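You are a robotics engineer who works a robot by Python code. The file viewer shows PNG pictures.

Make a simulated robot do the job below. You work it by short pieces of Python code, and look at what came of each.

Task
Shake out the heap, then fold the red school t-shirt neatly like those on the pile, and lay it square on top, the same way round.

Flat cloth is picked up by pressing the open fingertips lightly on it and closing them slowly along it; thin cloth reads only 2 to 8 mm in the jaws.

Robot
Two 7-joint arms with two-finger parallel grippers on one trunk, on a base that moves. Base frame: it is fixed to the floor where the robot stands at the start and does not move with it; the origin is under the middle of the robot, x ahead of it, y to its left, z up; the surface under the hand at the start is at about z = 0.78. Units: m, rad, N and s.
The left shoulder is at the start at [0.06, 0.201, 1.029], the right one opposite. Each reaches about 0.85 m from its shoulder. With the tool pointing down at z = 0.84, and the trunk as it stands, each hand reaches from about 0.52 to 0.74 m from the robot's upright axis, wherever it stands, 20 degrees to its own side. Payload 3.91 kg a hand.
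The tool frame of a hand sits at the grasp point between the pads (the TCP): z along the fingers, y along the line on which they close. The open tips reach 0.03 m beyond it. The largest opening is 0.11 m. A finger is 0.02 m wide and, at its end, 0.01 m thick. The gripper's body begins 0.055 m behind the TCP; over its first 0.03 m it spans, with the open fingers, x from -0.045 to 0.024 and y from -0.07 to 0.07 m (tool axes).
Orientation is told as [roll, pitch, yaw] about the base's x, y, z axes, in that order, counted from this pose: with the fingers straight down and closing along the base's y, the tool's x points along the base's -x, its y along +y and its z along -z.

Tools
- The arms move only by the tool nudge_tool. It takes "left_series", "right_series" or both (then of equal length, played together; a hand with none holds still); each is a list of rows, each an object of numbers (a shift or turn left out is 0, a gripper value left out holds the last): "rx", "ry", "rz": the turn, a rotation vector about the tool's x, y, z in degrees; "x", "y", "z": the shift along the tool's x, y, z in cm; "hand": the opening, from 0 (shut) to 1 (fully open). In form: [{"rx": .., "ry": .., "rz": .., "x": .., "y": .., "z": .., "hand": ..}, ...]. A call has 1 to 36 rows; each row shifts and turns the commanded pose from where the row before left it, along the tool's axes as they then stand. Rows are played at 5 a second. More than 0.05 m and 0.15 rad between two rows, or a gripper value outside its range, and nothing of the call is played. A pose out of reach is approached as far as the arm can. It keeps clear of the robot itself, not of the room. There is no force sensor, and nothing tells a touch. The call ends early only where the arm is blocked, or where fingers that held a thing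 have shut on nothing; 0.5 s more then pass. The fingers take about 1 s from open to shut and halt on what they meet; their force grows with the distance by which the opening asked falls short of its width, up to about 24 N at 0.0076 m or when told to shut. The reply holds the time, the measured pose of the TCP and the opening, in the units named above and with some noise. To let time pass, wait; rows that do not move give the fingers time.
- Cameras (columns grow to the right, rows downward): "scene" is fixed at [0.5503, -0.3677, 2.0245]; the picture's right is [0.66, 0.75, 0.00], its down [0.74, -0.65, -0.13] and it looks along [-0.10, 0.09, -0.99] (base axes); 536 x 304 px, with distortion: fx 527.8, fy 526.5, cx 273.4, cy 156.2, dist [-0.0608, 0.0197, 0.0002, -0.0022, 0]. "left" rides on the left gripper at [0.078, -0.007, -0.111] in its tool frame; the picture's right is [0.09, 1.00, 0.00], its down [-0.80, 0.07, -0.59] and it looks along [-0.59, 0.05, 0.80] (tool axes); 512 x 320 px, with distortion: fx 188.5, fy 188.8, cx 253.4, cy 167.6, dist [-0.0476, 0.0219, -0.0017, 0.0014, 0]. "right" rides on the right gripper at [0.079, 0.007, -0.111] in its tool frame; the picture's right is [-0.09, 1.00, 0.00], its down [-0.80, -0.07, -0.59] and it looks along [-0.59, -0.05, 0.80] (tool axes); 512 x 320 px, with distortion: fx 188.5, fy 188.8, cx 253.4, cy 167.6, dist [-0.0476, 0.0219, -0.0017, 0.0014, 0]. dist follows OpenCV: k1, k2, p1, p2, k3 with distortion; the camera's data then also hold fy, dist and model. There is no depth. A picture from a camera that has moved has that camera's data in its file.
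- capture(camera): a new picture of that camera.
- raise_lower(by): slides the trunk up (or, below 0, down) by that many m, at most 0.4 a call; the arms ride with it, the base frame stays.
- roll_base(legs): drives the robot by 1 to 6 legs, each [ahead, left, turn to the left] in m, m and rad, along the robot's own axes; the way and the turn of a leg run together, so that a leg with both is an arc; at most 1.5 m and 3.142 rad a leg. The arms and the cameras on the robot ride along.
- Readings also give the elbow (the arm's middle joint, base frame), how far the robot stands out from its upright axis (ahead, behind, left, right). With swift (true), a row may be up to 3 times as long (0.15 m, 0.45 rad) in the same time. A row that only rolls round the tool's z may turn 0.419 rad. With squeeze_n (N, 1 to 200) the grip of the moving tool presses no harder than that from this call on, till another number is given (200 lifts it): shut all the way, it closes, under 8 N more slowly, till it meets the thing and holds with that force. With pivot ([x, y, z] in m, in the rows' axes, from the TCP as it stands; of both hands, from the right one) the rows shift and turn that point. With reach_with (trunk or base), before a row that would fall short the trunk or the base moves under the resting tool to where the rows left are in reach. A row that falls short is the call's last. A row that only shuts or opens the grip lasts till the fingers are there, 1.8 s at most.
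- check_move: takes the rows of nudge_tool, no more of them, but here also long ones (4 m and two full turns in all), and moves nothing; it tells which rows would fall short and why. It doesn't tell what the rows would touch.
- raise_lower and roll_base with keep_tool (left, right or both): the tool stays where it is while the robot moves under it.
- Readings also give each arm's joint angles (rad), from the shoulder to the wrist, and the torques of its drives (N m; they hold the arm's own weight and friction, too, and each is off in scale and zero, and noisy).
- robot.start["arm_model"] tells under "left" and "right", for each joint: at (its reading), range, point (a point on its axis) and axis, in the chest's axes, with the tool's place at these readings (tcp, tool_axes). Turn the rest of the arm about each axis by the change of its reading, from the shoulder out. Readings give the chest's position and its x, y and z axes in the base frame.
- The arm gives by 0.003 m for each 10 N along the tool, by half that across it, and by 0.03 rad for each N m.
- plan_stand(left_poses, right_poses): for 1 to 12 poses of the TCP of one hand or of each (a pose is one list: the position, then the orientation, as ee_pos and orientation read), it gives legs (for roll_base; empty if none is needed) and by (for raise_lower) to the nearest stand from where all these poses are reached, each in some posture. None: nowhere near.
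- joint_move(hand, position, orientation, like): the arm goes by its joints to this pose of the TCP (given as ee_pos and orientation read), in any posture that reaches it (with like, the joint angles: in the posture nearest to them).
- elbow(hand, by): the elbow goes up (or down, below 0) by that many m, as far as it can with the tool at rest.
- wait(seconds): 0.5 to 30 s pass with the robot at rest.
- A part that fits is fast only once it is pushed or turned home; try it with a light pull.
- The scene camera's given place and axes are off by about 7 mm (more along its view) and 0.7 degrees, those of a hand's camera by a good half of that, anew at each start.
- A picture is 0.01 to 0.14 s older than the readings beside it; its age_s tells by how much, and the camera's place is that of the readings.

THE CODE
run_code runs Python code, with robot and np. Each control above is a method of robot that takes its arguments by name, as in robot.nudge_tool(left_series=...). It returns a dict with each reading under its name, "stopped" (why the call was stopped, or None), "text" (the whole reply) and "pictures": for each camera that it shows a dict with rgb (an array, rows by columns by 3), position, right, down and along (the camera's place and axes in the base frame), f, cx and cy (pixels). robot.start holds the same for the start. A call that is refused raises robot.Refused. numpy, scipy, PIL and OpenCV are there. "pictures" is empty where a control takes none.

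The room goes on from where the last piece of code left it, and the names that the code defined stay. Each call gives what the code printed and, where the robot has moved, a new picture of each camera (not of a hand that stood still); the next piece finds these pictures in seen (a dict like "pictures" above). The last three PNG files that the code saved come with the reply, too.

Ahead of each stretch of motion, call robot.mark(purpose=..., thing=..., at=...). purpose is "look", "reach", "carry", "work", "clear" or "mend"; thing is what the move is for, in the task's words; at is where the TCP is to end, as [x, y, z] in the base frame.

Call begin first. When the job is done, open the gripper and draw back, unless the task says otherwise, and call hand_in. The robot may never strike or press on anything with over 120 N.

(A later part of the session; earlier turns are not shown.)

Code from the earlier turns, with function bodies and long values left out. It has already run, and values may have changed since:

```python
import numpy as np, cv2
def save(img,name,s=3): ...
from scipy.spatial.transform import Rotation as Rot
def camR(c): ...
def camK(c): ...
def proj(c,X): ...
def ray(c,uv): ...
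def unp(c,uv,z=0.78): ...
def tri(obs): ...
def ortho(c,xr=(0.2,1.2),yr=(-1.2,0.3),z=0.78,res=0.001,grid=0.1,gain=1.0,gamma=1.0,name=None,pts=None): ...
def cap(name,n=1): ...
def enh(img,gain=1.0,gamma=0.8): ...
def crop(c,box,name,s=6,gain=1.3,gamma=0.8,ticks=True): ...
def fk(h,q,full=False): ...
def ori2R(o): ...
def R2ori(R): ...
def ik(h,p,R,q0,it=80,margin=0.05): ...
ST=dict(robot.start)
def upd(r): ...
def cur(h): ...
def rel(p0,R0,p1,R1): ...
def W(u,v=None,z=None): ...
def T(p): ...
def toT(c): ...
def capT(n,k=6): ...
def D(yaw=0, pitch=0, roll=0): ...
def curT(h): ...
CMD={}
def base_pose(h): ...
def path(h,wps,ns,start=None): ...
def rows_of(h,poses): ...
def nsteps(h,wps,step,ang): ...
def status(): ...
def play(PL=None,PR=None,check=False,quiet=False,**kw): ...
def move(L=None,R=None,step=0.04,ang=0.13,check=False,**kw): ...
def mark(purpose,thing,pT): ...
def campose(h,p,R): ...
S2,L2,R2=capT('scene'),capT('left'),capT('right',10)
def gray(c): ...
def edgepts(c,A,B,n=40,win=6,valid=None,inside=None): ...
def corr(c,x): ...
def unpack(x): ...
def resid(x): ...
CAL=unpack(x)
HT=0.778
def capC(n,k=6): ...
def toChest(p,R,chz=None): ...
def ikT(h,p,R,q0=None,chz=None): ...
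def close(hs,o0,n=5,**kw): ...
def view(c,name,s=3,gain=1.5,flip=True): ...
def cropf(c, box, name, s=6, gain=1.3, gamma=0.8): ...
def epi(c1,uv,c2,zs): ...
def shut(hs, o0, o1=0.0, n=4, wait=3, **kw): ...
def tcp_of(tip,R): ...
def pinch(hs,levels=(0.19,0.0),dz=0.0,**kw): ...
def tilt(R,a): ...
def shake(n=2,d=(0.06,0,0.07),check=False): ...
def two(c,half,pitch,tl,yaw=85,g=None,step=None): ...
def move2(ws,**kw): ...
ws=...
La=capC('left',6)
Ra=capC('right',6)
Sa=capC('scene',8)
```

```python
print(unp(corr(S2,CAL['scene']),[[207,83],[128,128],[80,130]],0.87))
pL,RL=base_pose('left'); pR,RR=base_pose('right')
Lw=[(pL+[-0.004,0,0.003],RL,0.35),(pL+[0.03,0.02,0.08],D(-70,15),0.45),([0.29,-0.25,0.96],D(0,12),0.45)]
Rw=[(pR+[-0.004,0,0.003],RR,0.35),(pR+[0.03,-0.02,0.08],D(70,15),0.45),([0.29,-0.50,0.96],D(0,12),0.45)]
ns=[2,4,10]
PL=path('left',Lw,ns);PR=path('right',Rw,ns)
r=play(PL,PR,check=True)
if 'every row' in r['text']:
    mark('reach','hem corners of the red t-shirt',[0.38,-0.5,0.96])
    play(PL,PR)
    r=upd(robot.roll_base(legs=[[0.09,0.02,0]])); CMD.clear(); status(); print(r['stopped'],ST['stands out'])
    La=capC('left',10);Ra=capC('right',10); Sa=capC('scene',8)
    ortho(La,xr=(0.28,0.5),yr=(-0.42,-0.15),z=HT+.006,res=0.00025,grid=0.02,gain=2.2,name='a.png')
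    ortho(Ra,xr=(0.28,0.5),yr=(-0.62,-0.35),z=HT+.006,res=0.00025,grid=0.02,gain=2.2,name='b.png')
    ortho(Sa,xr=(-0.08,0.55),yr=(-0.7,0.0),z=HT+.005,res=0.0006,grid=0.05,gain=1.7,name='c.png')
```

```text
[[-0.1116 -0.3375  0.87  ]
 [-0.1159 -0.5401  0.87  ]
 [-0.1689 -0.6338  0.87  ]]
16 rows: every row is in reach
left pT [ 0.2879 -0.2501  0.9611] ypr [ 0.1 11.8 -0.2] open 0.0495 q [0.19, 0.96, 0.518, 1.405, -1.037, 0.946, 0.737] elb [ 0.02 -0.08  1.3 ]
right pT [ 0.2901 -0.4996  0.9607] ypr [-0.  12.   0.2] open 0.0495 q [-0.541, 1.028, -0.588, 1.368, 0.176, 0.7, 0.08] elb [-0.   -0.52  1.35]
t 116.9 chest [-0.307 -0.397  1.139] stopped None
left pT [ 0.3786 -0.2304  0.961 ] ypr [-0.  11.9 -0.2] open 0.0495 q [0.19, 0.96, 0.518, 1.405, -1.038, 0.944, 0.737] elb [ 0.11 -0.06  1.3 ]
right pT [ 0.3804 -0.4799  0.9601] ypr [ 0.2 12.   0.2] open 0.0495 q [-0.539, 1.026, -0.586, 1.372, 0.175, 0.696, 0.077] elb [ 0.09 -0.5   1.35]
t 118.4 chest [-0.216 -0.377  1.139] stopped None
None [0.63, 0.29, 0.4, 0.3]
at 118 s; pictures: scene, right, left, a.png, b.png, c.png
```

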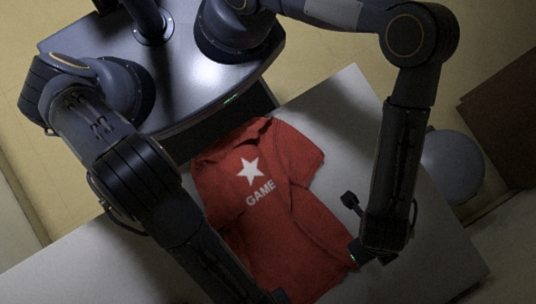

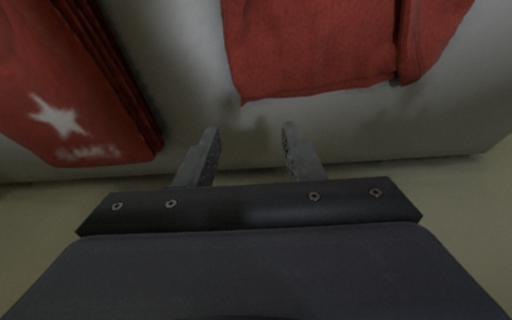

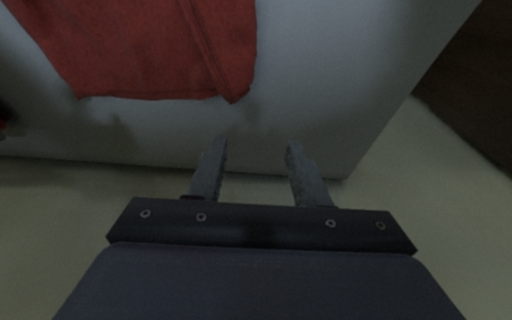

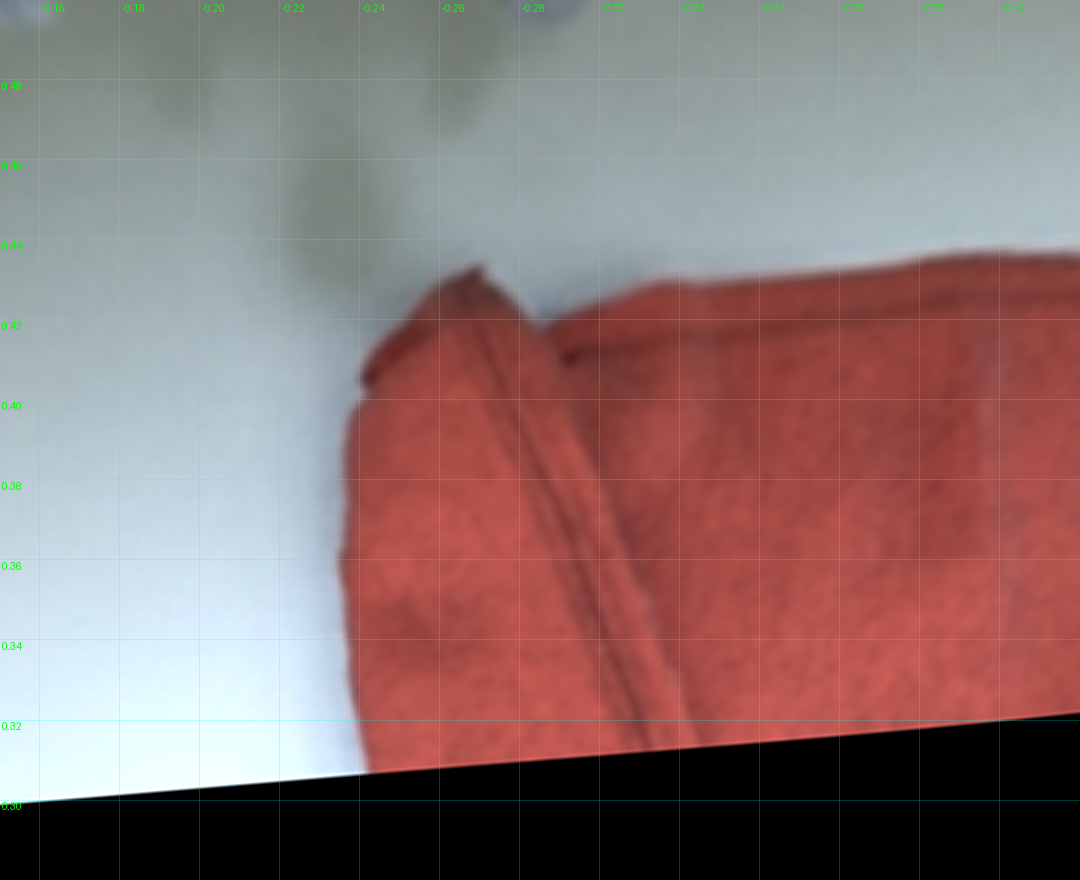

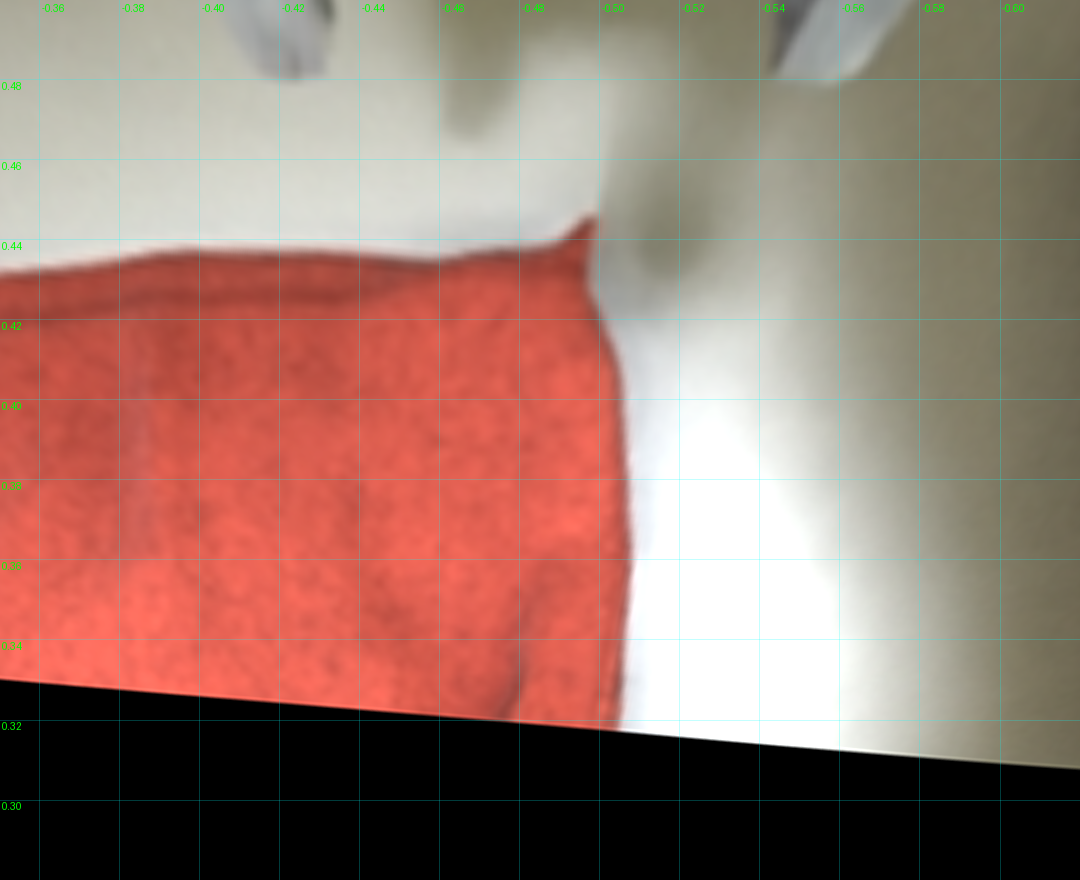

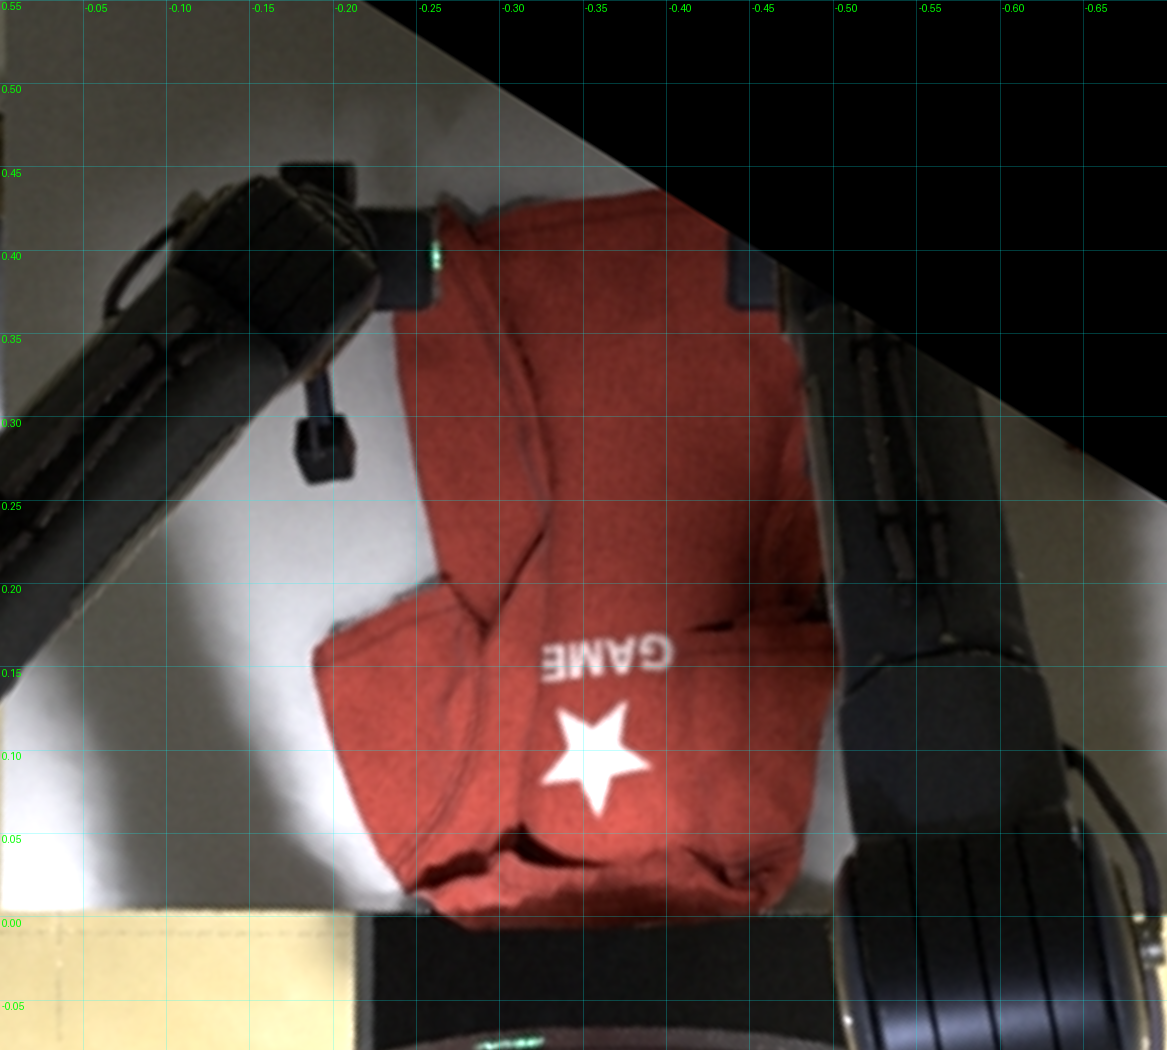

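```python
La=capC('left',20);Ra=capC('right',20)
cropf(La,(170,0,270,115),'a.png',10,gain=2.8); cropf(Ra,(360,0,480,100),'b.png',10,gain=2.8)
def dense(c1,c2,xr,yr,zs,res=0.001,win=15):
    xs=np.arange(xr[1],xr[0],-res); ys=np.arange(yr[1],yr[0],-res); Y,X=np.meshgrid(ys,xs); sc=[]
    def samp(c,z):
        uv=proj(c,np.stack([X.ravel(),Y.ravel(),np.full(X.size,z)],1))
        g=np.log(np.asarray(c['rgb'],np.float32).mean(2)+3)
        m=cv2.remap(g,uv[:,0].reshape(X.shape).astype(np.float32),uv[:,1].reshape(X.shape).astype(np.float32),cv2.INTER_CUBIC)
        m=cv2.GaussianBlur(m,(0,0),0.8); return m-cv2.GaussianBlur(m,(0,0),4)
    B=lambda a:cv2.GaussianBlur(a,(0,0),win/3)
    for z in zs:
        a=samp(c1,z);b=samp(c2,z); sc.append(B(a*b)/np.sqrt(B(a*a)*B(b*b)+1e-12))
    sc=np.array(sc); return xs,ys,np.array(zs)[sc.argmax(0)],sc.max(0)
def showdense(xs,ys,Zm,S,st=10,th=0.5):
    print('      '+' '.join('%4d'%round(-y*1000) for y in ys[::st]))
    for i in range(0,len(xs),st): print('%.3f '%xs[i]+' '.join('%4d'%round((Zm[i,j]-HT)*1000) if S[i,j]>th else '   .' for j in range(0,len(ys),st)))
showdense(*dense(La,Ra,(0.33,0.45),(-0.52,-0.23),np.arange(0.77,0.82,0.001)))
```

```text
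230  240  250  260  270  280  290  300  310  320  330  340  350  360  370  380  390  400  410  420  430  440  450  460  470  480  490  500  510  520
0.450   41   41    4    7    5    3   36   21    6   -7   -3   -3    3    4    6    5    6    0   -4   -5   -3    3    4    2   10    4    2   17    .   41
0.440    .   15    .   17    3    3    5    9   13   -5   12   14   10   12    8    6    8   -3   -4   -5   -5    2    3    4   13    5    3   19    .    .
0.430    .    .   23   23    3    3    7   15   17   -6   13   25   17   15    9    7    8    4    5    5    5    4    5    7   14    7    8   20    .   -2
0.420   17   23   25   25    .    .    .   15   16   36    8   27   17   17    8   10   17    8    8    8    8   10   12   15   16   18   20   18   17   14
0.410   19   19   22   25    1    .    .   11   19   35    8   37   41    8    8    9   40   29    8    9    9   10   38   13   16   17   17   16   17   16
0.400   19   19   19    .    1    1   23    .   15   14   36    7    9    8    7   41   41    .    9    9   10   10   10   11   13   15   17   15   16   15
0.390   15   16   18    .   31    2    2    .    .   12    8    7    7    8    7    .    .    .   10   10   10   10   10   10   11   13   15   14   15   14
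0.380   15   15   16    .   27   28    1   21    .    7    7    6    6    8    8    .    .    .   10    9    8    8    9   10   11   12   14   14   14   14
0.370   14   14   15   22   25   26    0   18   17    .    6    6    7    8    6    7    .   11   10    9    9    8    9   10   10   12   14   13   13   14
0.360   12   12    .    .   20    6   -1   -2   17    .    6    7    8    7    6    7   12    .    9    8    9    9    9   10   10   11   14   14   14   13
0.350    .    .    .    .    .    .    .   -3   18    .    .    8    8    7    7    9   11   10    8    7    9   11    8    8    8   13   16   16    .    .
0.340    .    .    .    .    .    .    .    .    .    .    .    .    .    7    7    9    9    9    6    7   10   12    9    7    7   12    .    .    .    .
at 118 s; pictures: a.png, b.png
```

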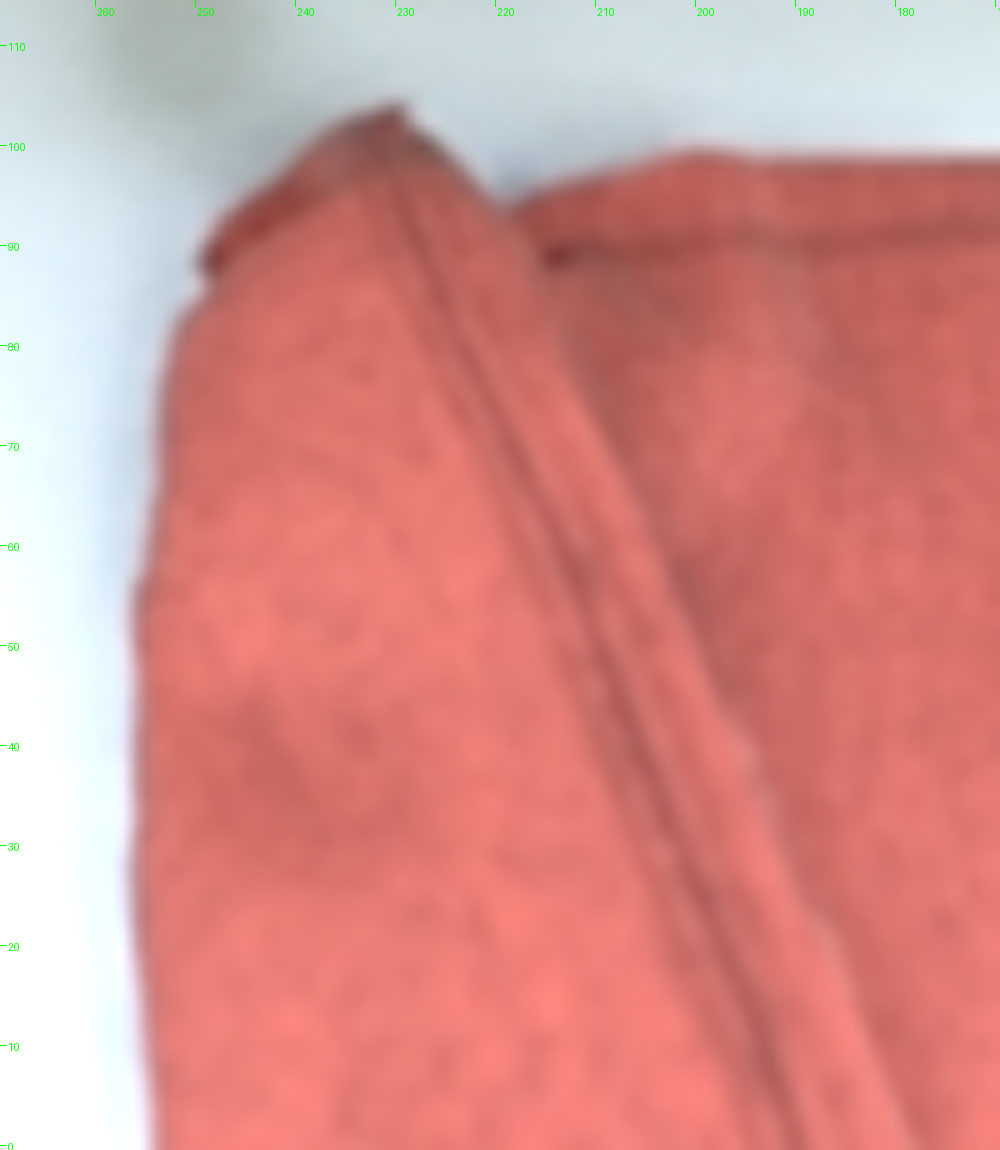

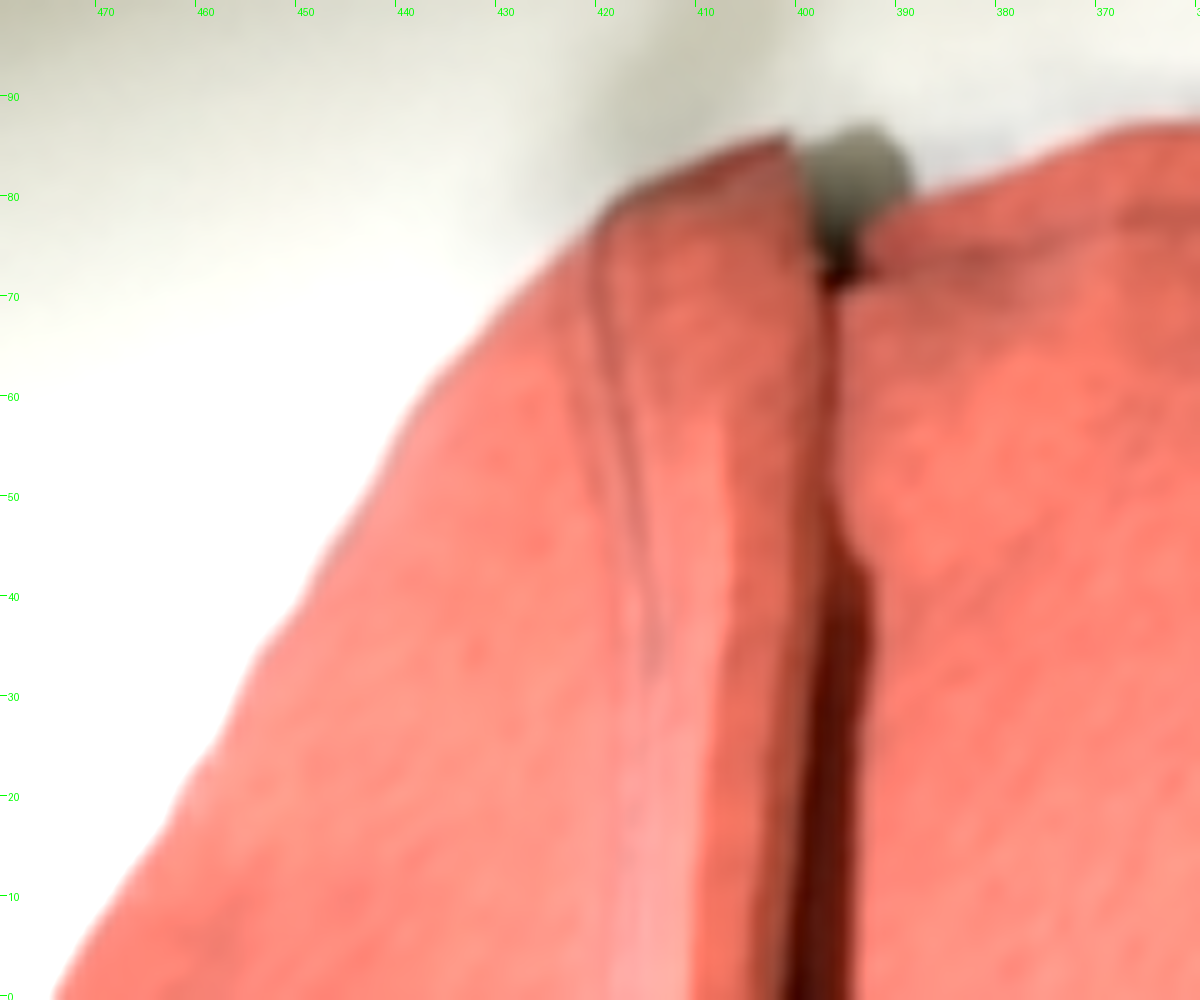

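```python
RL=D(-90,8); RR=D(90,8)
gL=tcp_of([0.406,-0.267,HT+0.013],RL); gR=tcp_of([0.417,-0.489,HT+0.004],RR)
Lw=[(gL+[0,0.003,0.04],RL,0.42),(gL,RL,0.42,0.015)]
Rw=[(gR+[0,-0.003,0.04],RR,0.46),(gR,RR,0.46,0.015)]
r=move(L=Lw,R=Rw,check=True,ang=0.14)
if 'every row' in r['text']:
    mark('reach','hem corners of the red t-shirt',gR)
    move(L=Lw,R=Rw,step=0.03,ang=0.14)
    print(gL,gR)
    La=capC('left',4);Ra=capC('right',4)
    cropf(La,(150,60,370,205),'a.png',5,gain=2.2);cropf(Ra,(140,50,360,195),'b.png',5,gain=2.2)
```

```text
15 rows: every row is in reach
left pT [ 0.4046 -0.263   0.821 ] ypr [-90.1   8.    0.2] open 0.0465 q [0.276, 1.442, 0.724, 0.969, -1.114, 1.094, -1.037] elb [ 0.16 -0.07  1.15]
right pT [ 0.417  -0.4936  0.8135] ypr [89.9  8.2  0.1] open 0.0495 q [-0.042, 1.375, -0.058, 0.876, -0.192, 0.904, -1.417] elb [ 0.17 -0.59  1.2 ]
t 121.8 chest [-0.217 -0.377  1.137] stopped None
[ 0.406  -0.2628  0.8207] [ 0.417  -0.4932  0.8117]
at 122 s; pictures: scene, right, left, a.png, b.png
```

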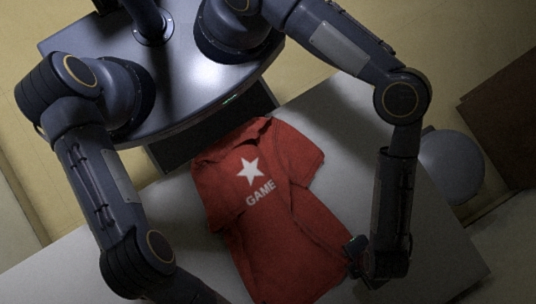

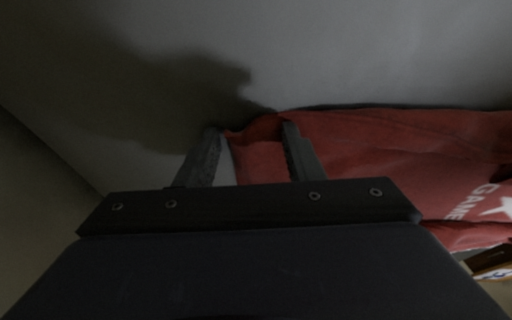

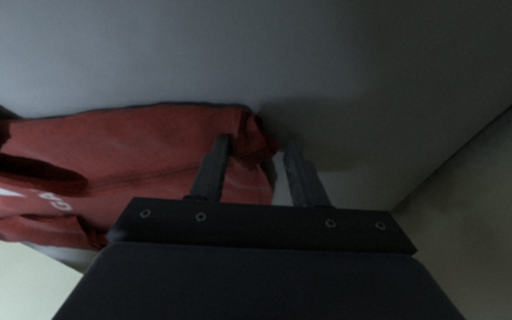

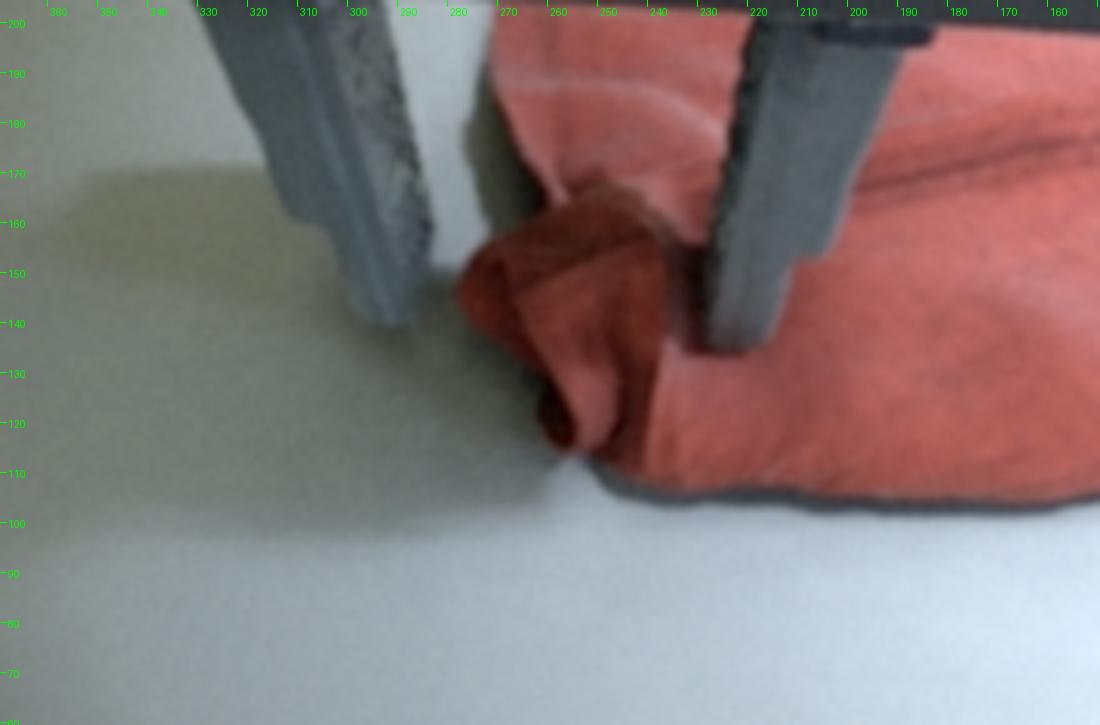

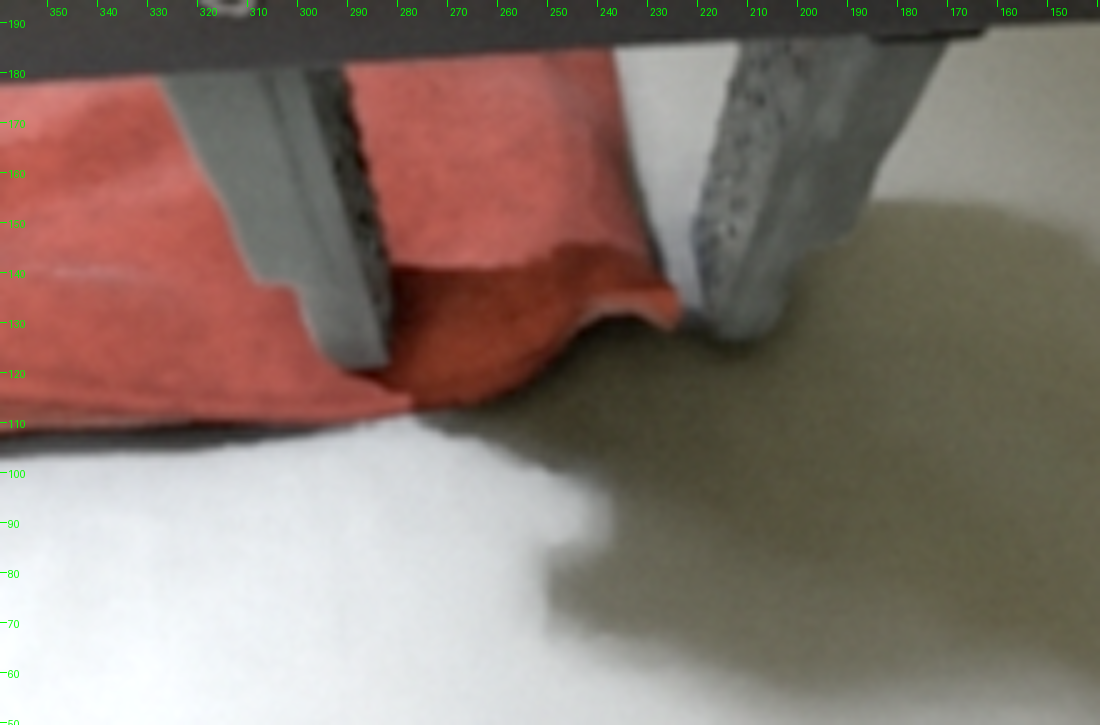

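```python
pinch(['left','right'],(0.22,0.0))
if min(ST['left_opening'],ST['right_opening'])>0.0015:
    ws=[two([0.39,-0.375,0.90],0.125,10,0,yaw=90)]
    mark('work','lift the red t-shirt by its hem corners',ws[0][1][0])
    move2(ws,step=0.03)
La=capC('left',6);Ra=capC('right',6); Sa=capC('scene',6)
view(La,'a.png',2.6,gain=2.2);view(Ra,'b.png',2.6,gain=2.2); view(Sa,'c.png',3,gain=1.9,flip=False)
```

```text
left pT [ 0.4049 -0.2629  0.8209] ypr [-90.1   8.1  -0.1] open 0.0076 q [0.274, 1.445, 0.724, 0.96, -1.108, 1.101, -1.044] elb [ 0.16 -0.08  1.15]
right pT [ 0.4163 -0.4932  0.8134] ypr [90.1  8.   0.1] open 0.0036 q [-0.045, 1.375, -0.059, 0.878, -0.194, 0.904, -1.417] elb [ 0.17 -0.59  1.2 ]
t 132.1 chest [-0.217 -0.377  1.137] stopped None
left pT [ 0.3893 -0.2446  0.9303] ypr [-90.1  10.    0.2] open 0.0069 q [0.333, 1.21, 0.822, 1.141, -1.03, 1.208, -1.011] elb [ 0.14 -0.04  1.22]
right pT [ 0.3888 -0.5056  0.9299] ypr [90.1 10.  -0.3] open 0.0036 q [-0.091, 1.052, -0.061, 1.15, -0.152, 0.948, -1.424] elb [ 0.13 -0.61  1.3 ]
t 133.6 chest [-0.217 -0.377  1.138] stopped None
at 134 s; pictures: scene, right, left, a.png, b.png, c.png
```

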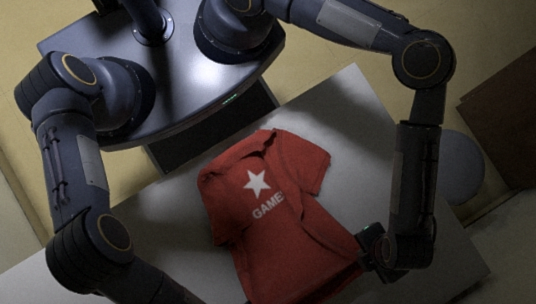

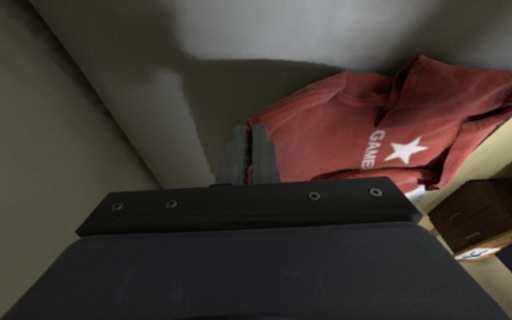

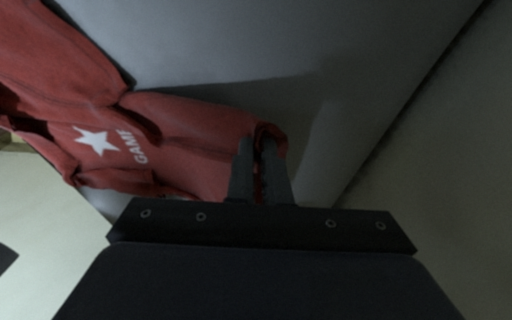

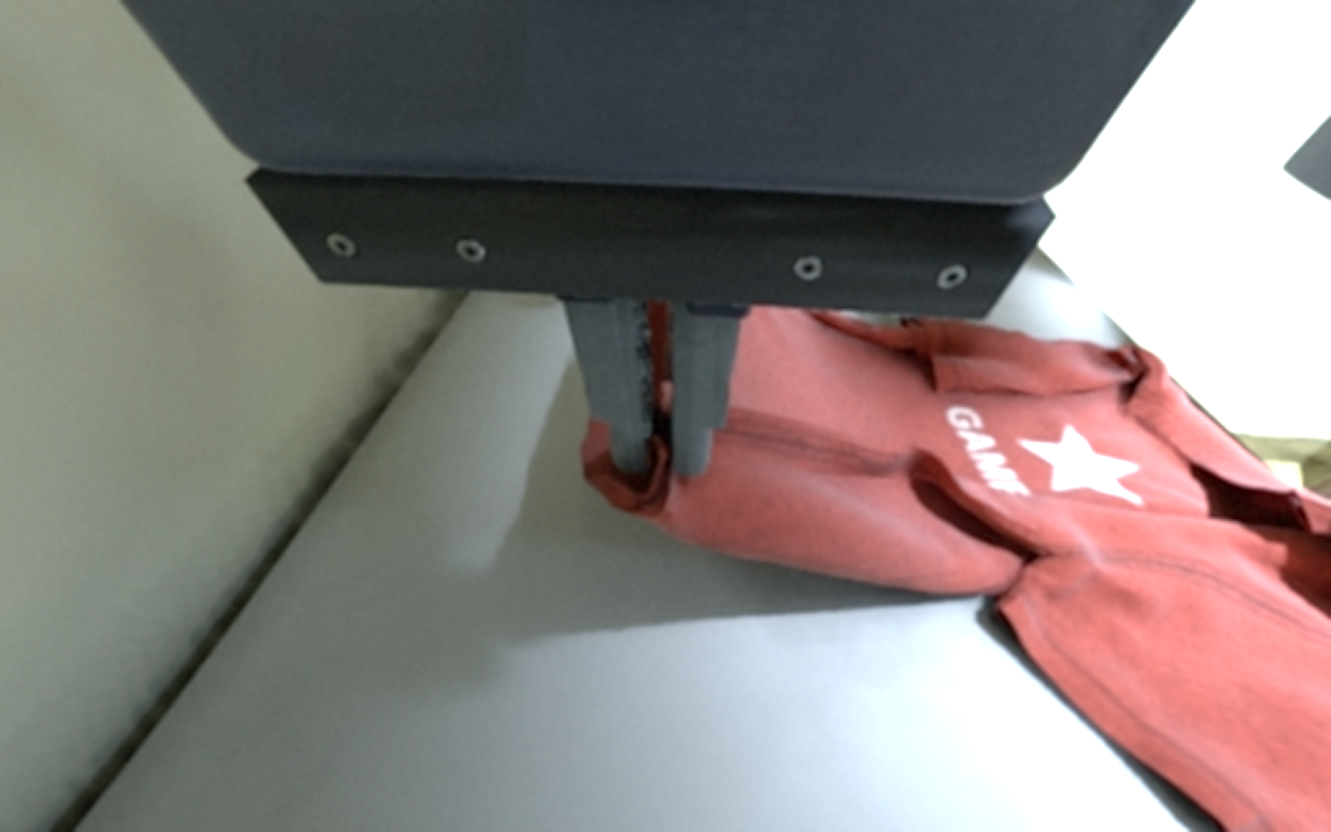

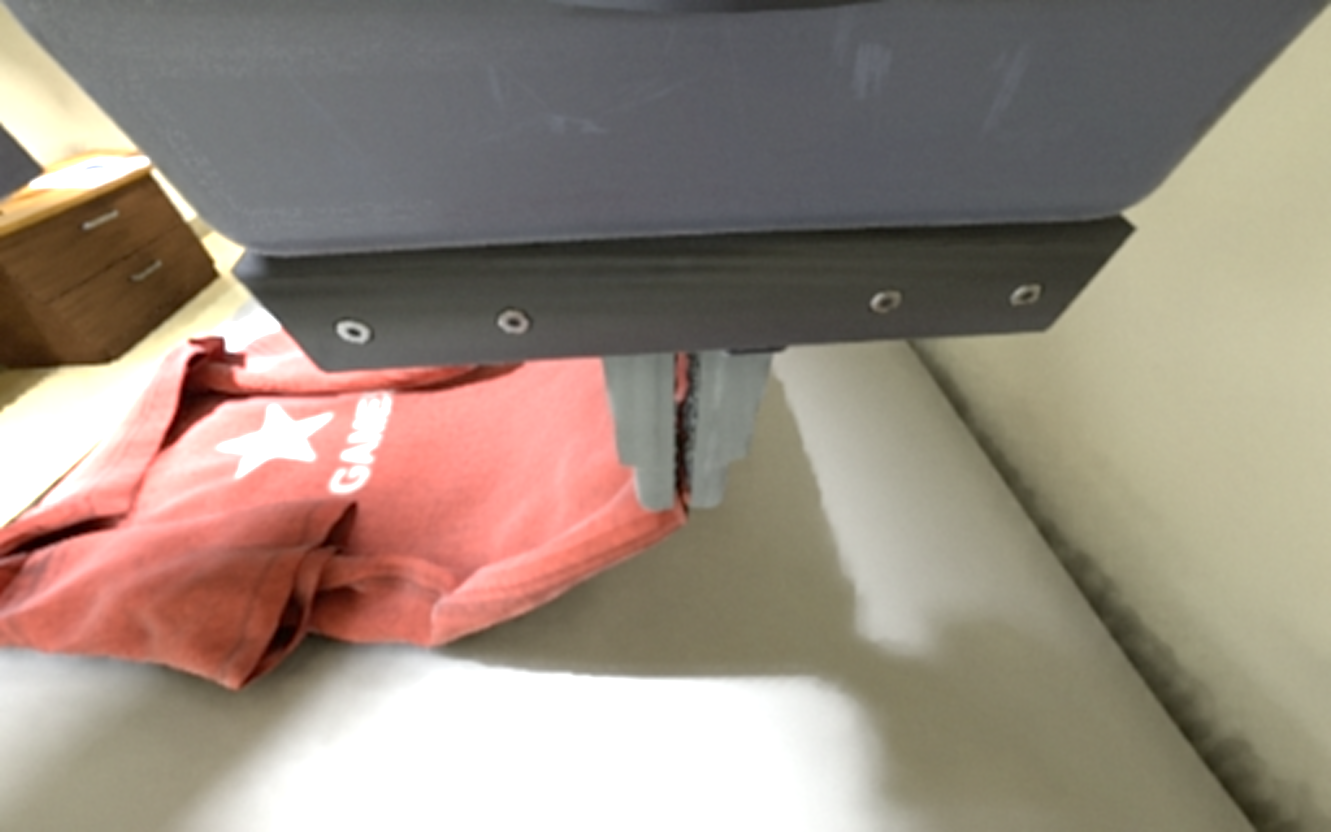

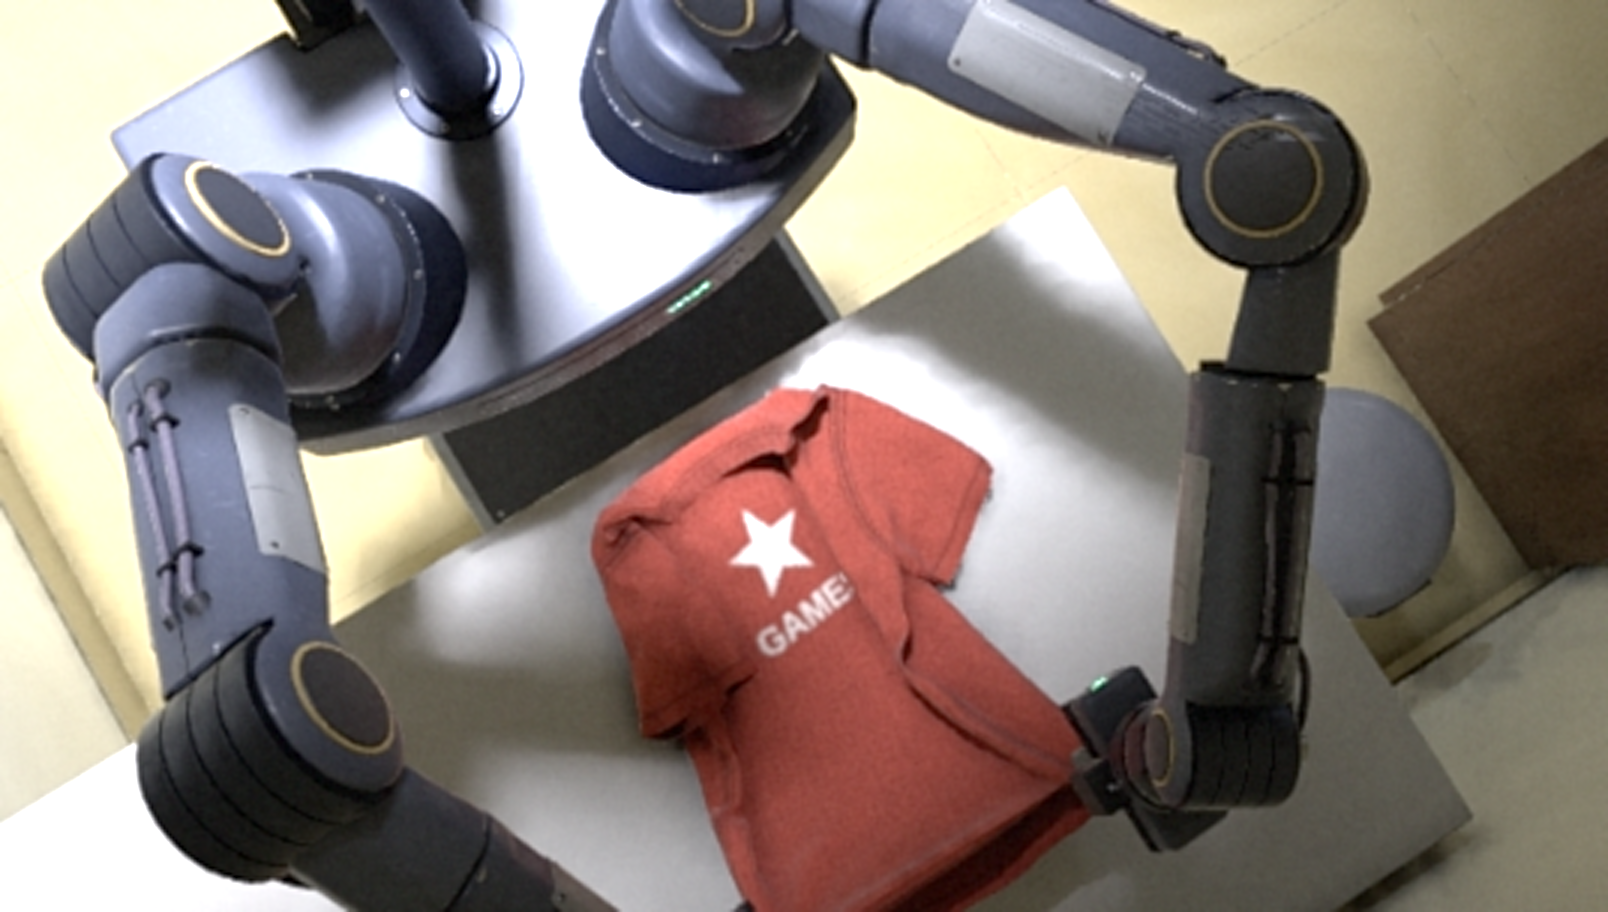

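```python
La=capC('left',16);Ra=capC('right',10); Sa=capC('scene',16)
crop(Sa,(235,200,385,304),'a.png',9,gain=3.0); cropf(La,(150,90,320,205),'b.png',8,gain=3.0); cropf(Ra,(210,60,380,190),'c.png',7,gain=1.7)
for h in('left','right'):
    p,R=curT(h); print(proj(Sa,p+0.03*R[:,2]), ST[h+'_joint torques'])
```

```text
[[363.4749 254.0346]] [-6.26, -17.15, 5.74, -1.62, 0.03, -0.29, -0.1]
[[262.1073 318.5011]] [-6.01, -19.04, 2.26, -5.76, 0.12, 0.02, 0.02]
at 134 s; pictures: a.png, b.png, c.png
```

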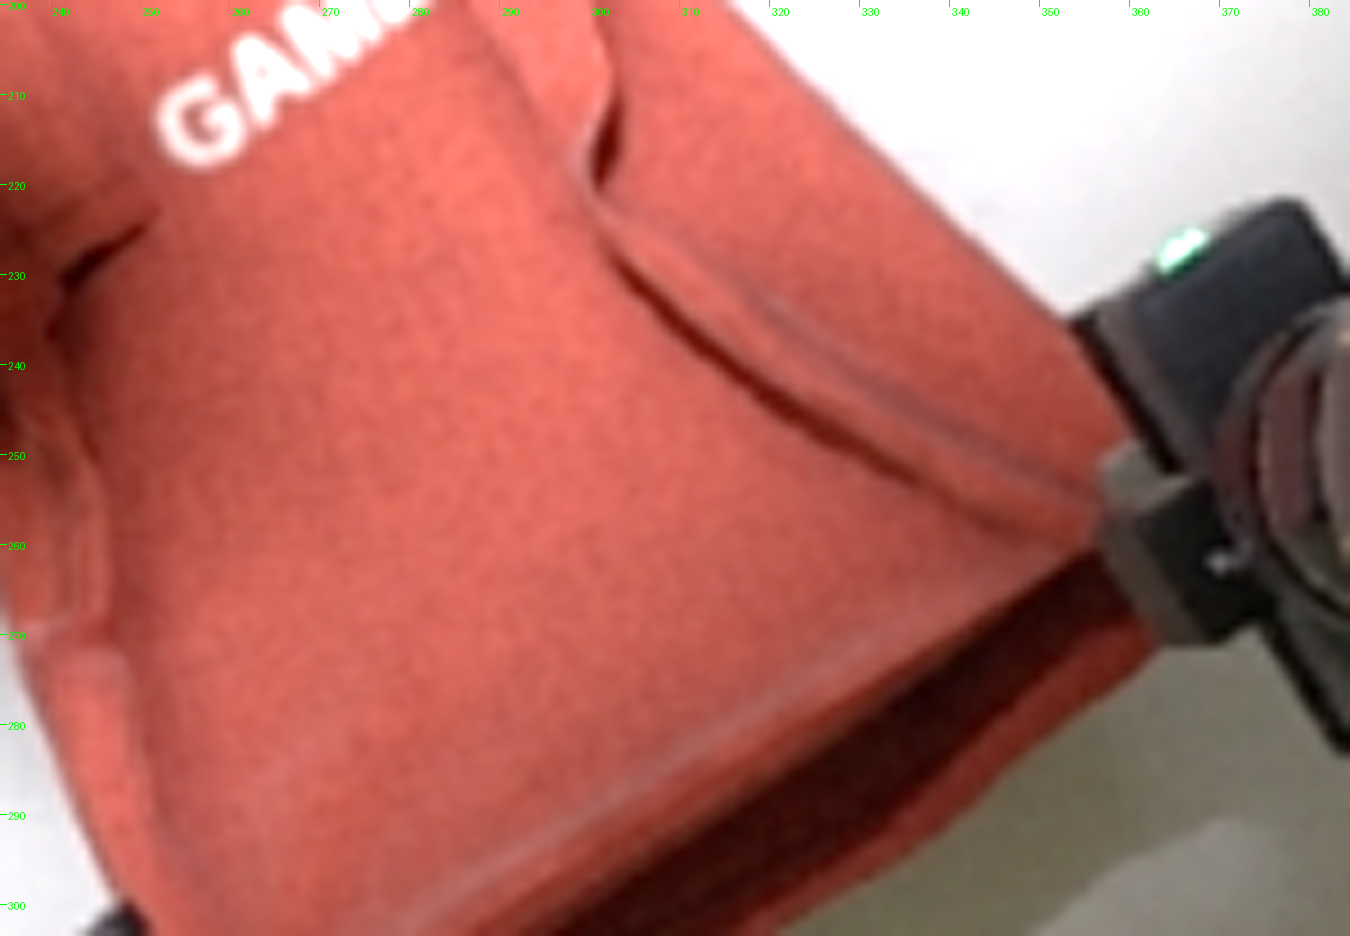

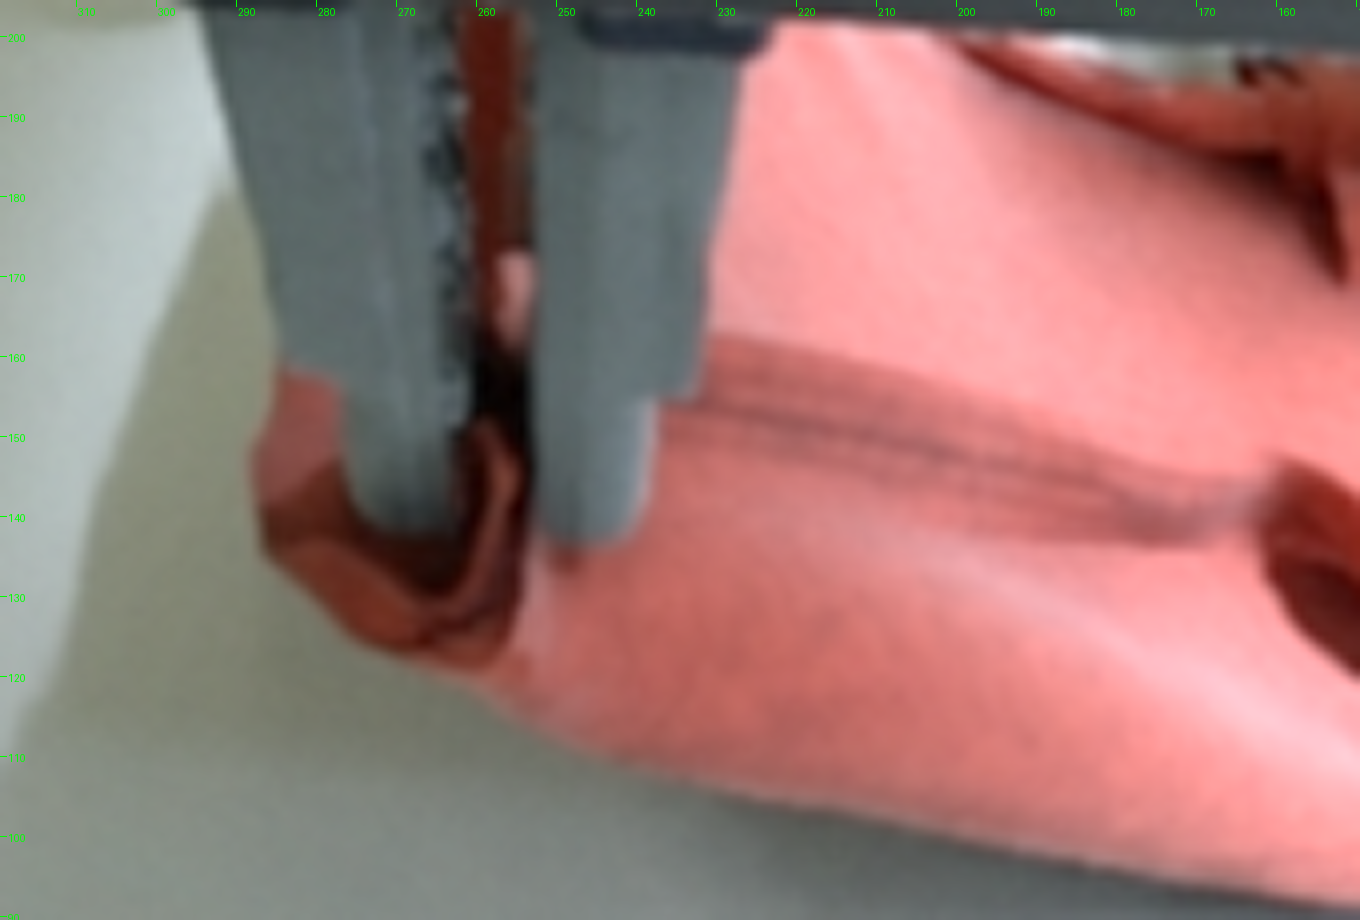

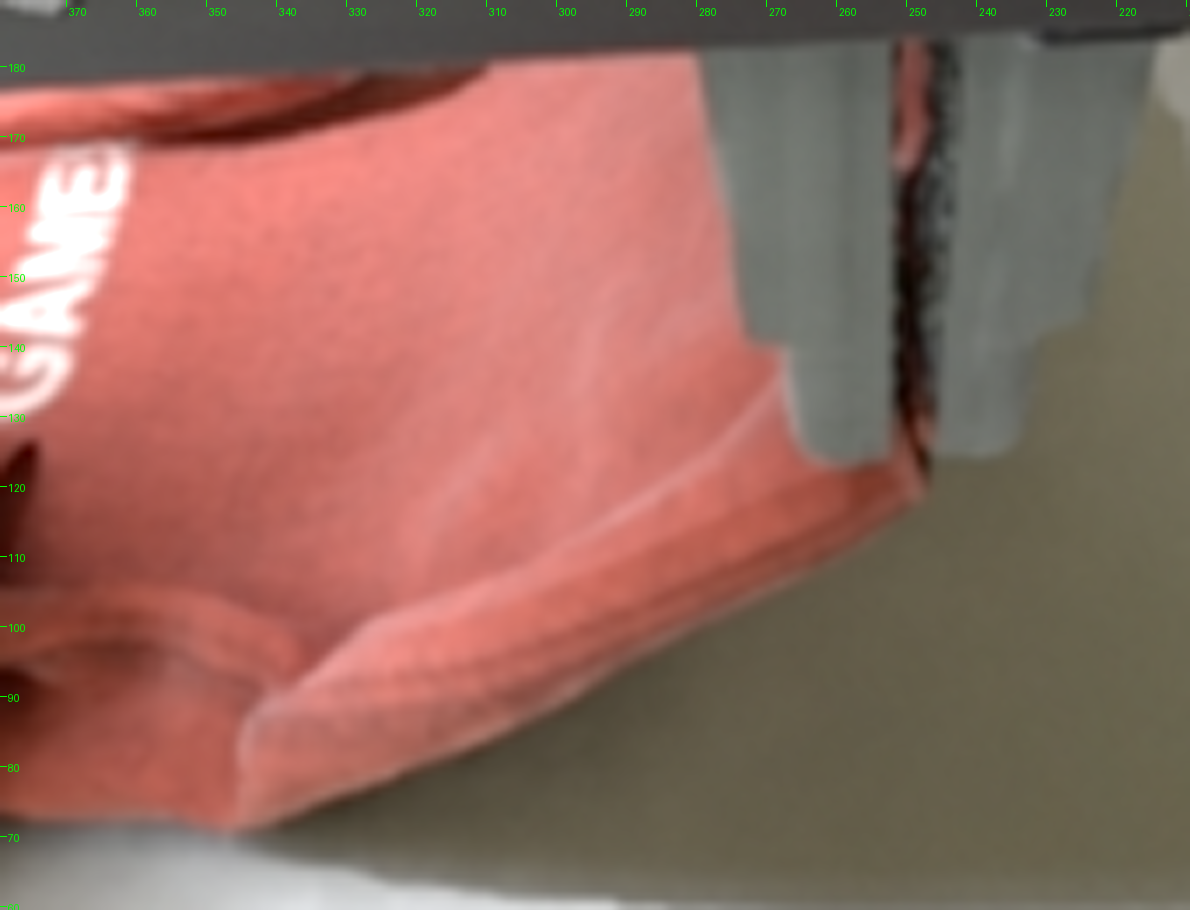

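```python
ws=[two([0.30,-0.36,1.08],0.128,16,5,yaw=88),two([0.25,-0.345,1.34],0.131,25,20,yaw=88)]
r=move2(ws,check=True)
if 'every row' in r['text']:
    mark('work','shake out the red t-shirt',ws[-1][1][0])
    move2(ws,step=0.04)
    if min(ST['left_opening'],ST['right_opening'])>0.0015:
        shake(2,(0.07,0,0.06))
robot.wait(seconds=0.8)
La=capC('left',6);Ra=capC('right',6); Sa=capC('scene',6)
view(La,'a.png',2.6,gain=2.0);view(Ra,'b.png',2.6,gain=2.0); view(Sa,'c.png',3,gain=1.9,flip=False)
```

```text
13 rows: every row is in reach
left pT [ 0.2393 -0.201   1.3667] ypr [-97.4  24.2  22. ] open 0.0046 q [0.817, 0.361, 1.515, 1.265, -0.464, 1.501, -1.096] elb [-0.08  0.02  1.41]
right pT [ 0.238  -0.4893  1.366 ] ypr [ 97.3  24.1 -22.4] open 0.0036 q [-0.3, 0.141, 0.119, 1.299, -0.054, 1.349, -1.255] elb [-0.11 -0.68  1.46]
t 137.5 chest [-0.219 -0.377  1.139] stopped None
left pT [ 0.2397 -0.2008  1.3665] ypr [-97.2  24.   21.9] open 0.0046 q [0.812, 0.45, 1.642, 1.264, -0.597, 1.552, -1.007] elb [-0.06  0.03  1.39]
right pT [ 0.2384 -0.4892  1.3653] ypr [ 97.2  24.1 -22.3] open 0.0036 q [-0.295, 0.141, 0.126, 1.299, -0.054, 1.349, -1.255] elb [-0.11 -0.68  1.46]
t 140.9 chest [-0.218 -0.377  1.139] stopped None
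at 144 s; pictures: scene, right, left, a.png, b.png, c.png
```

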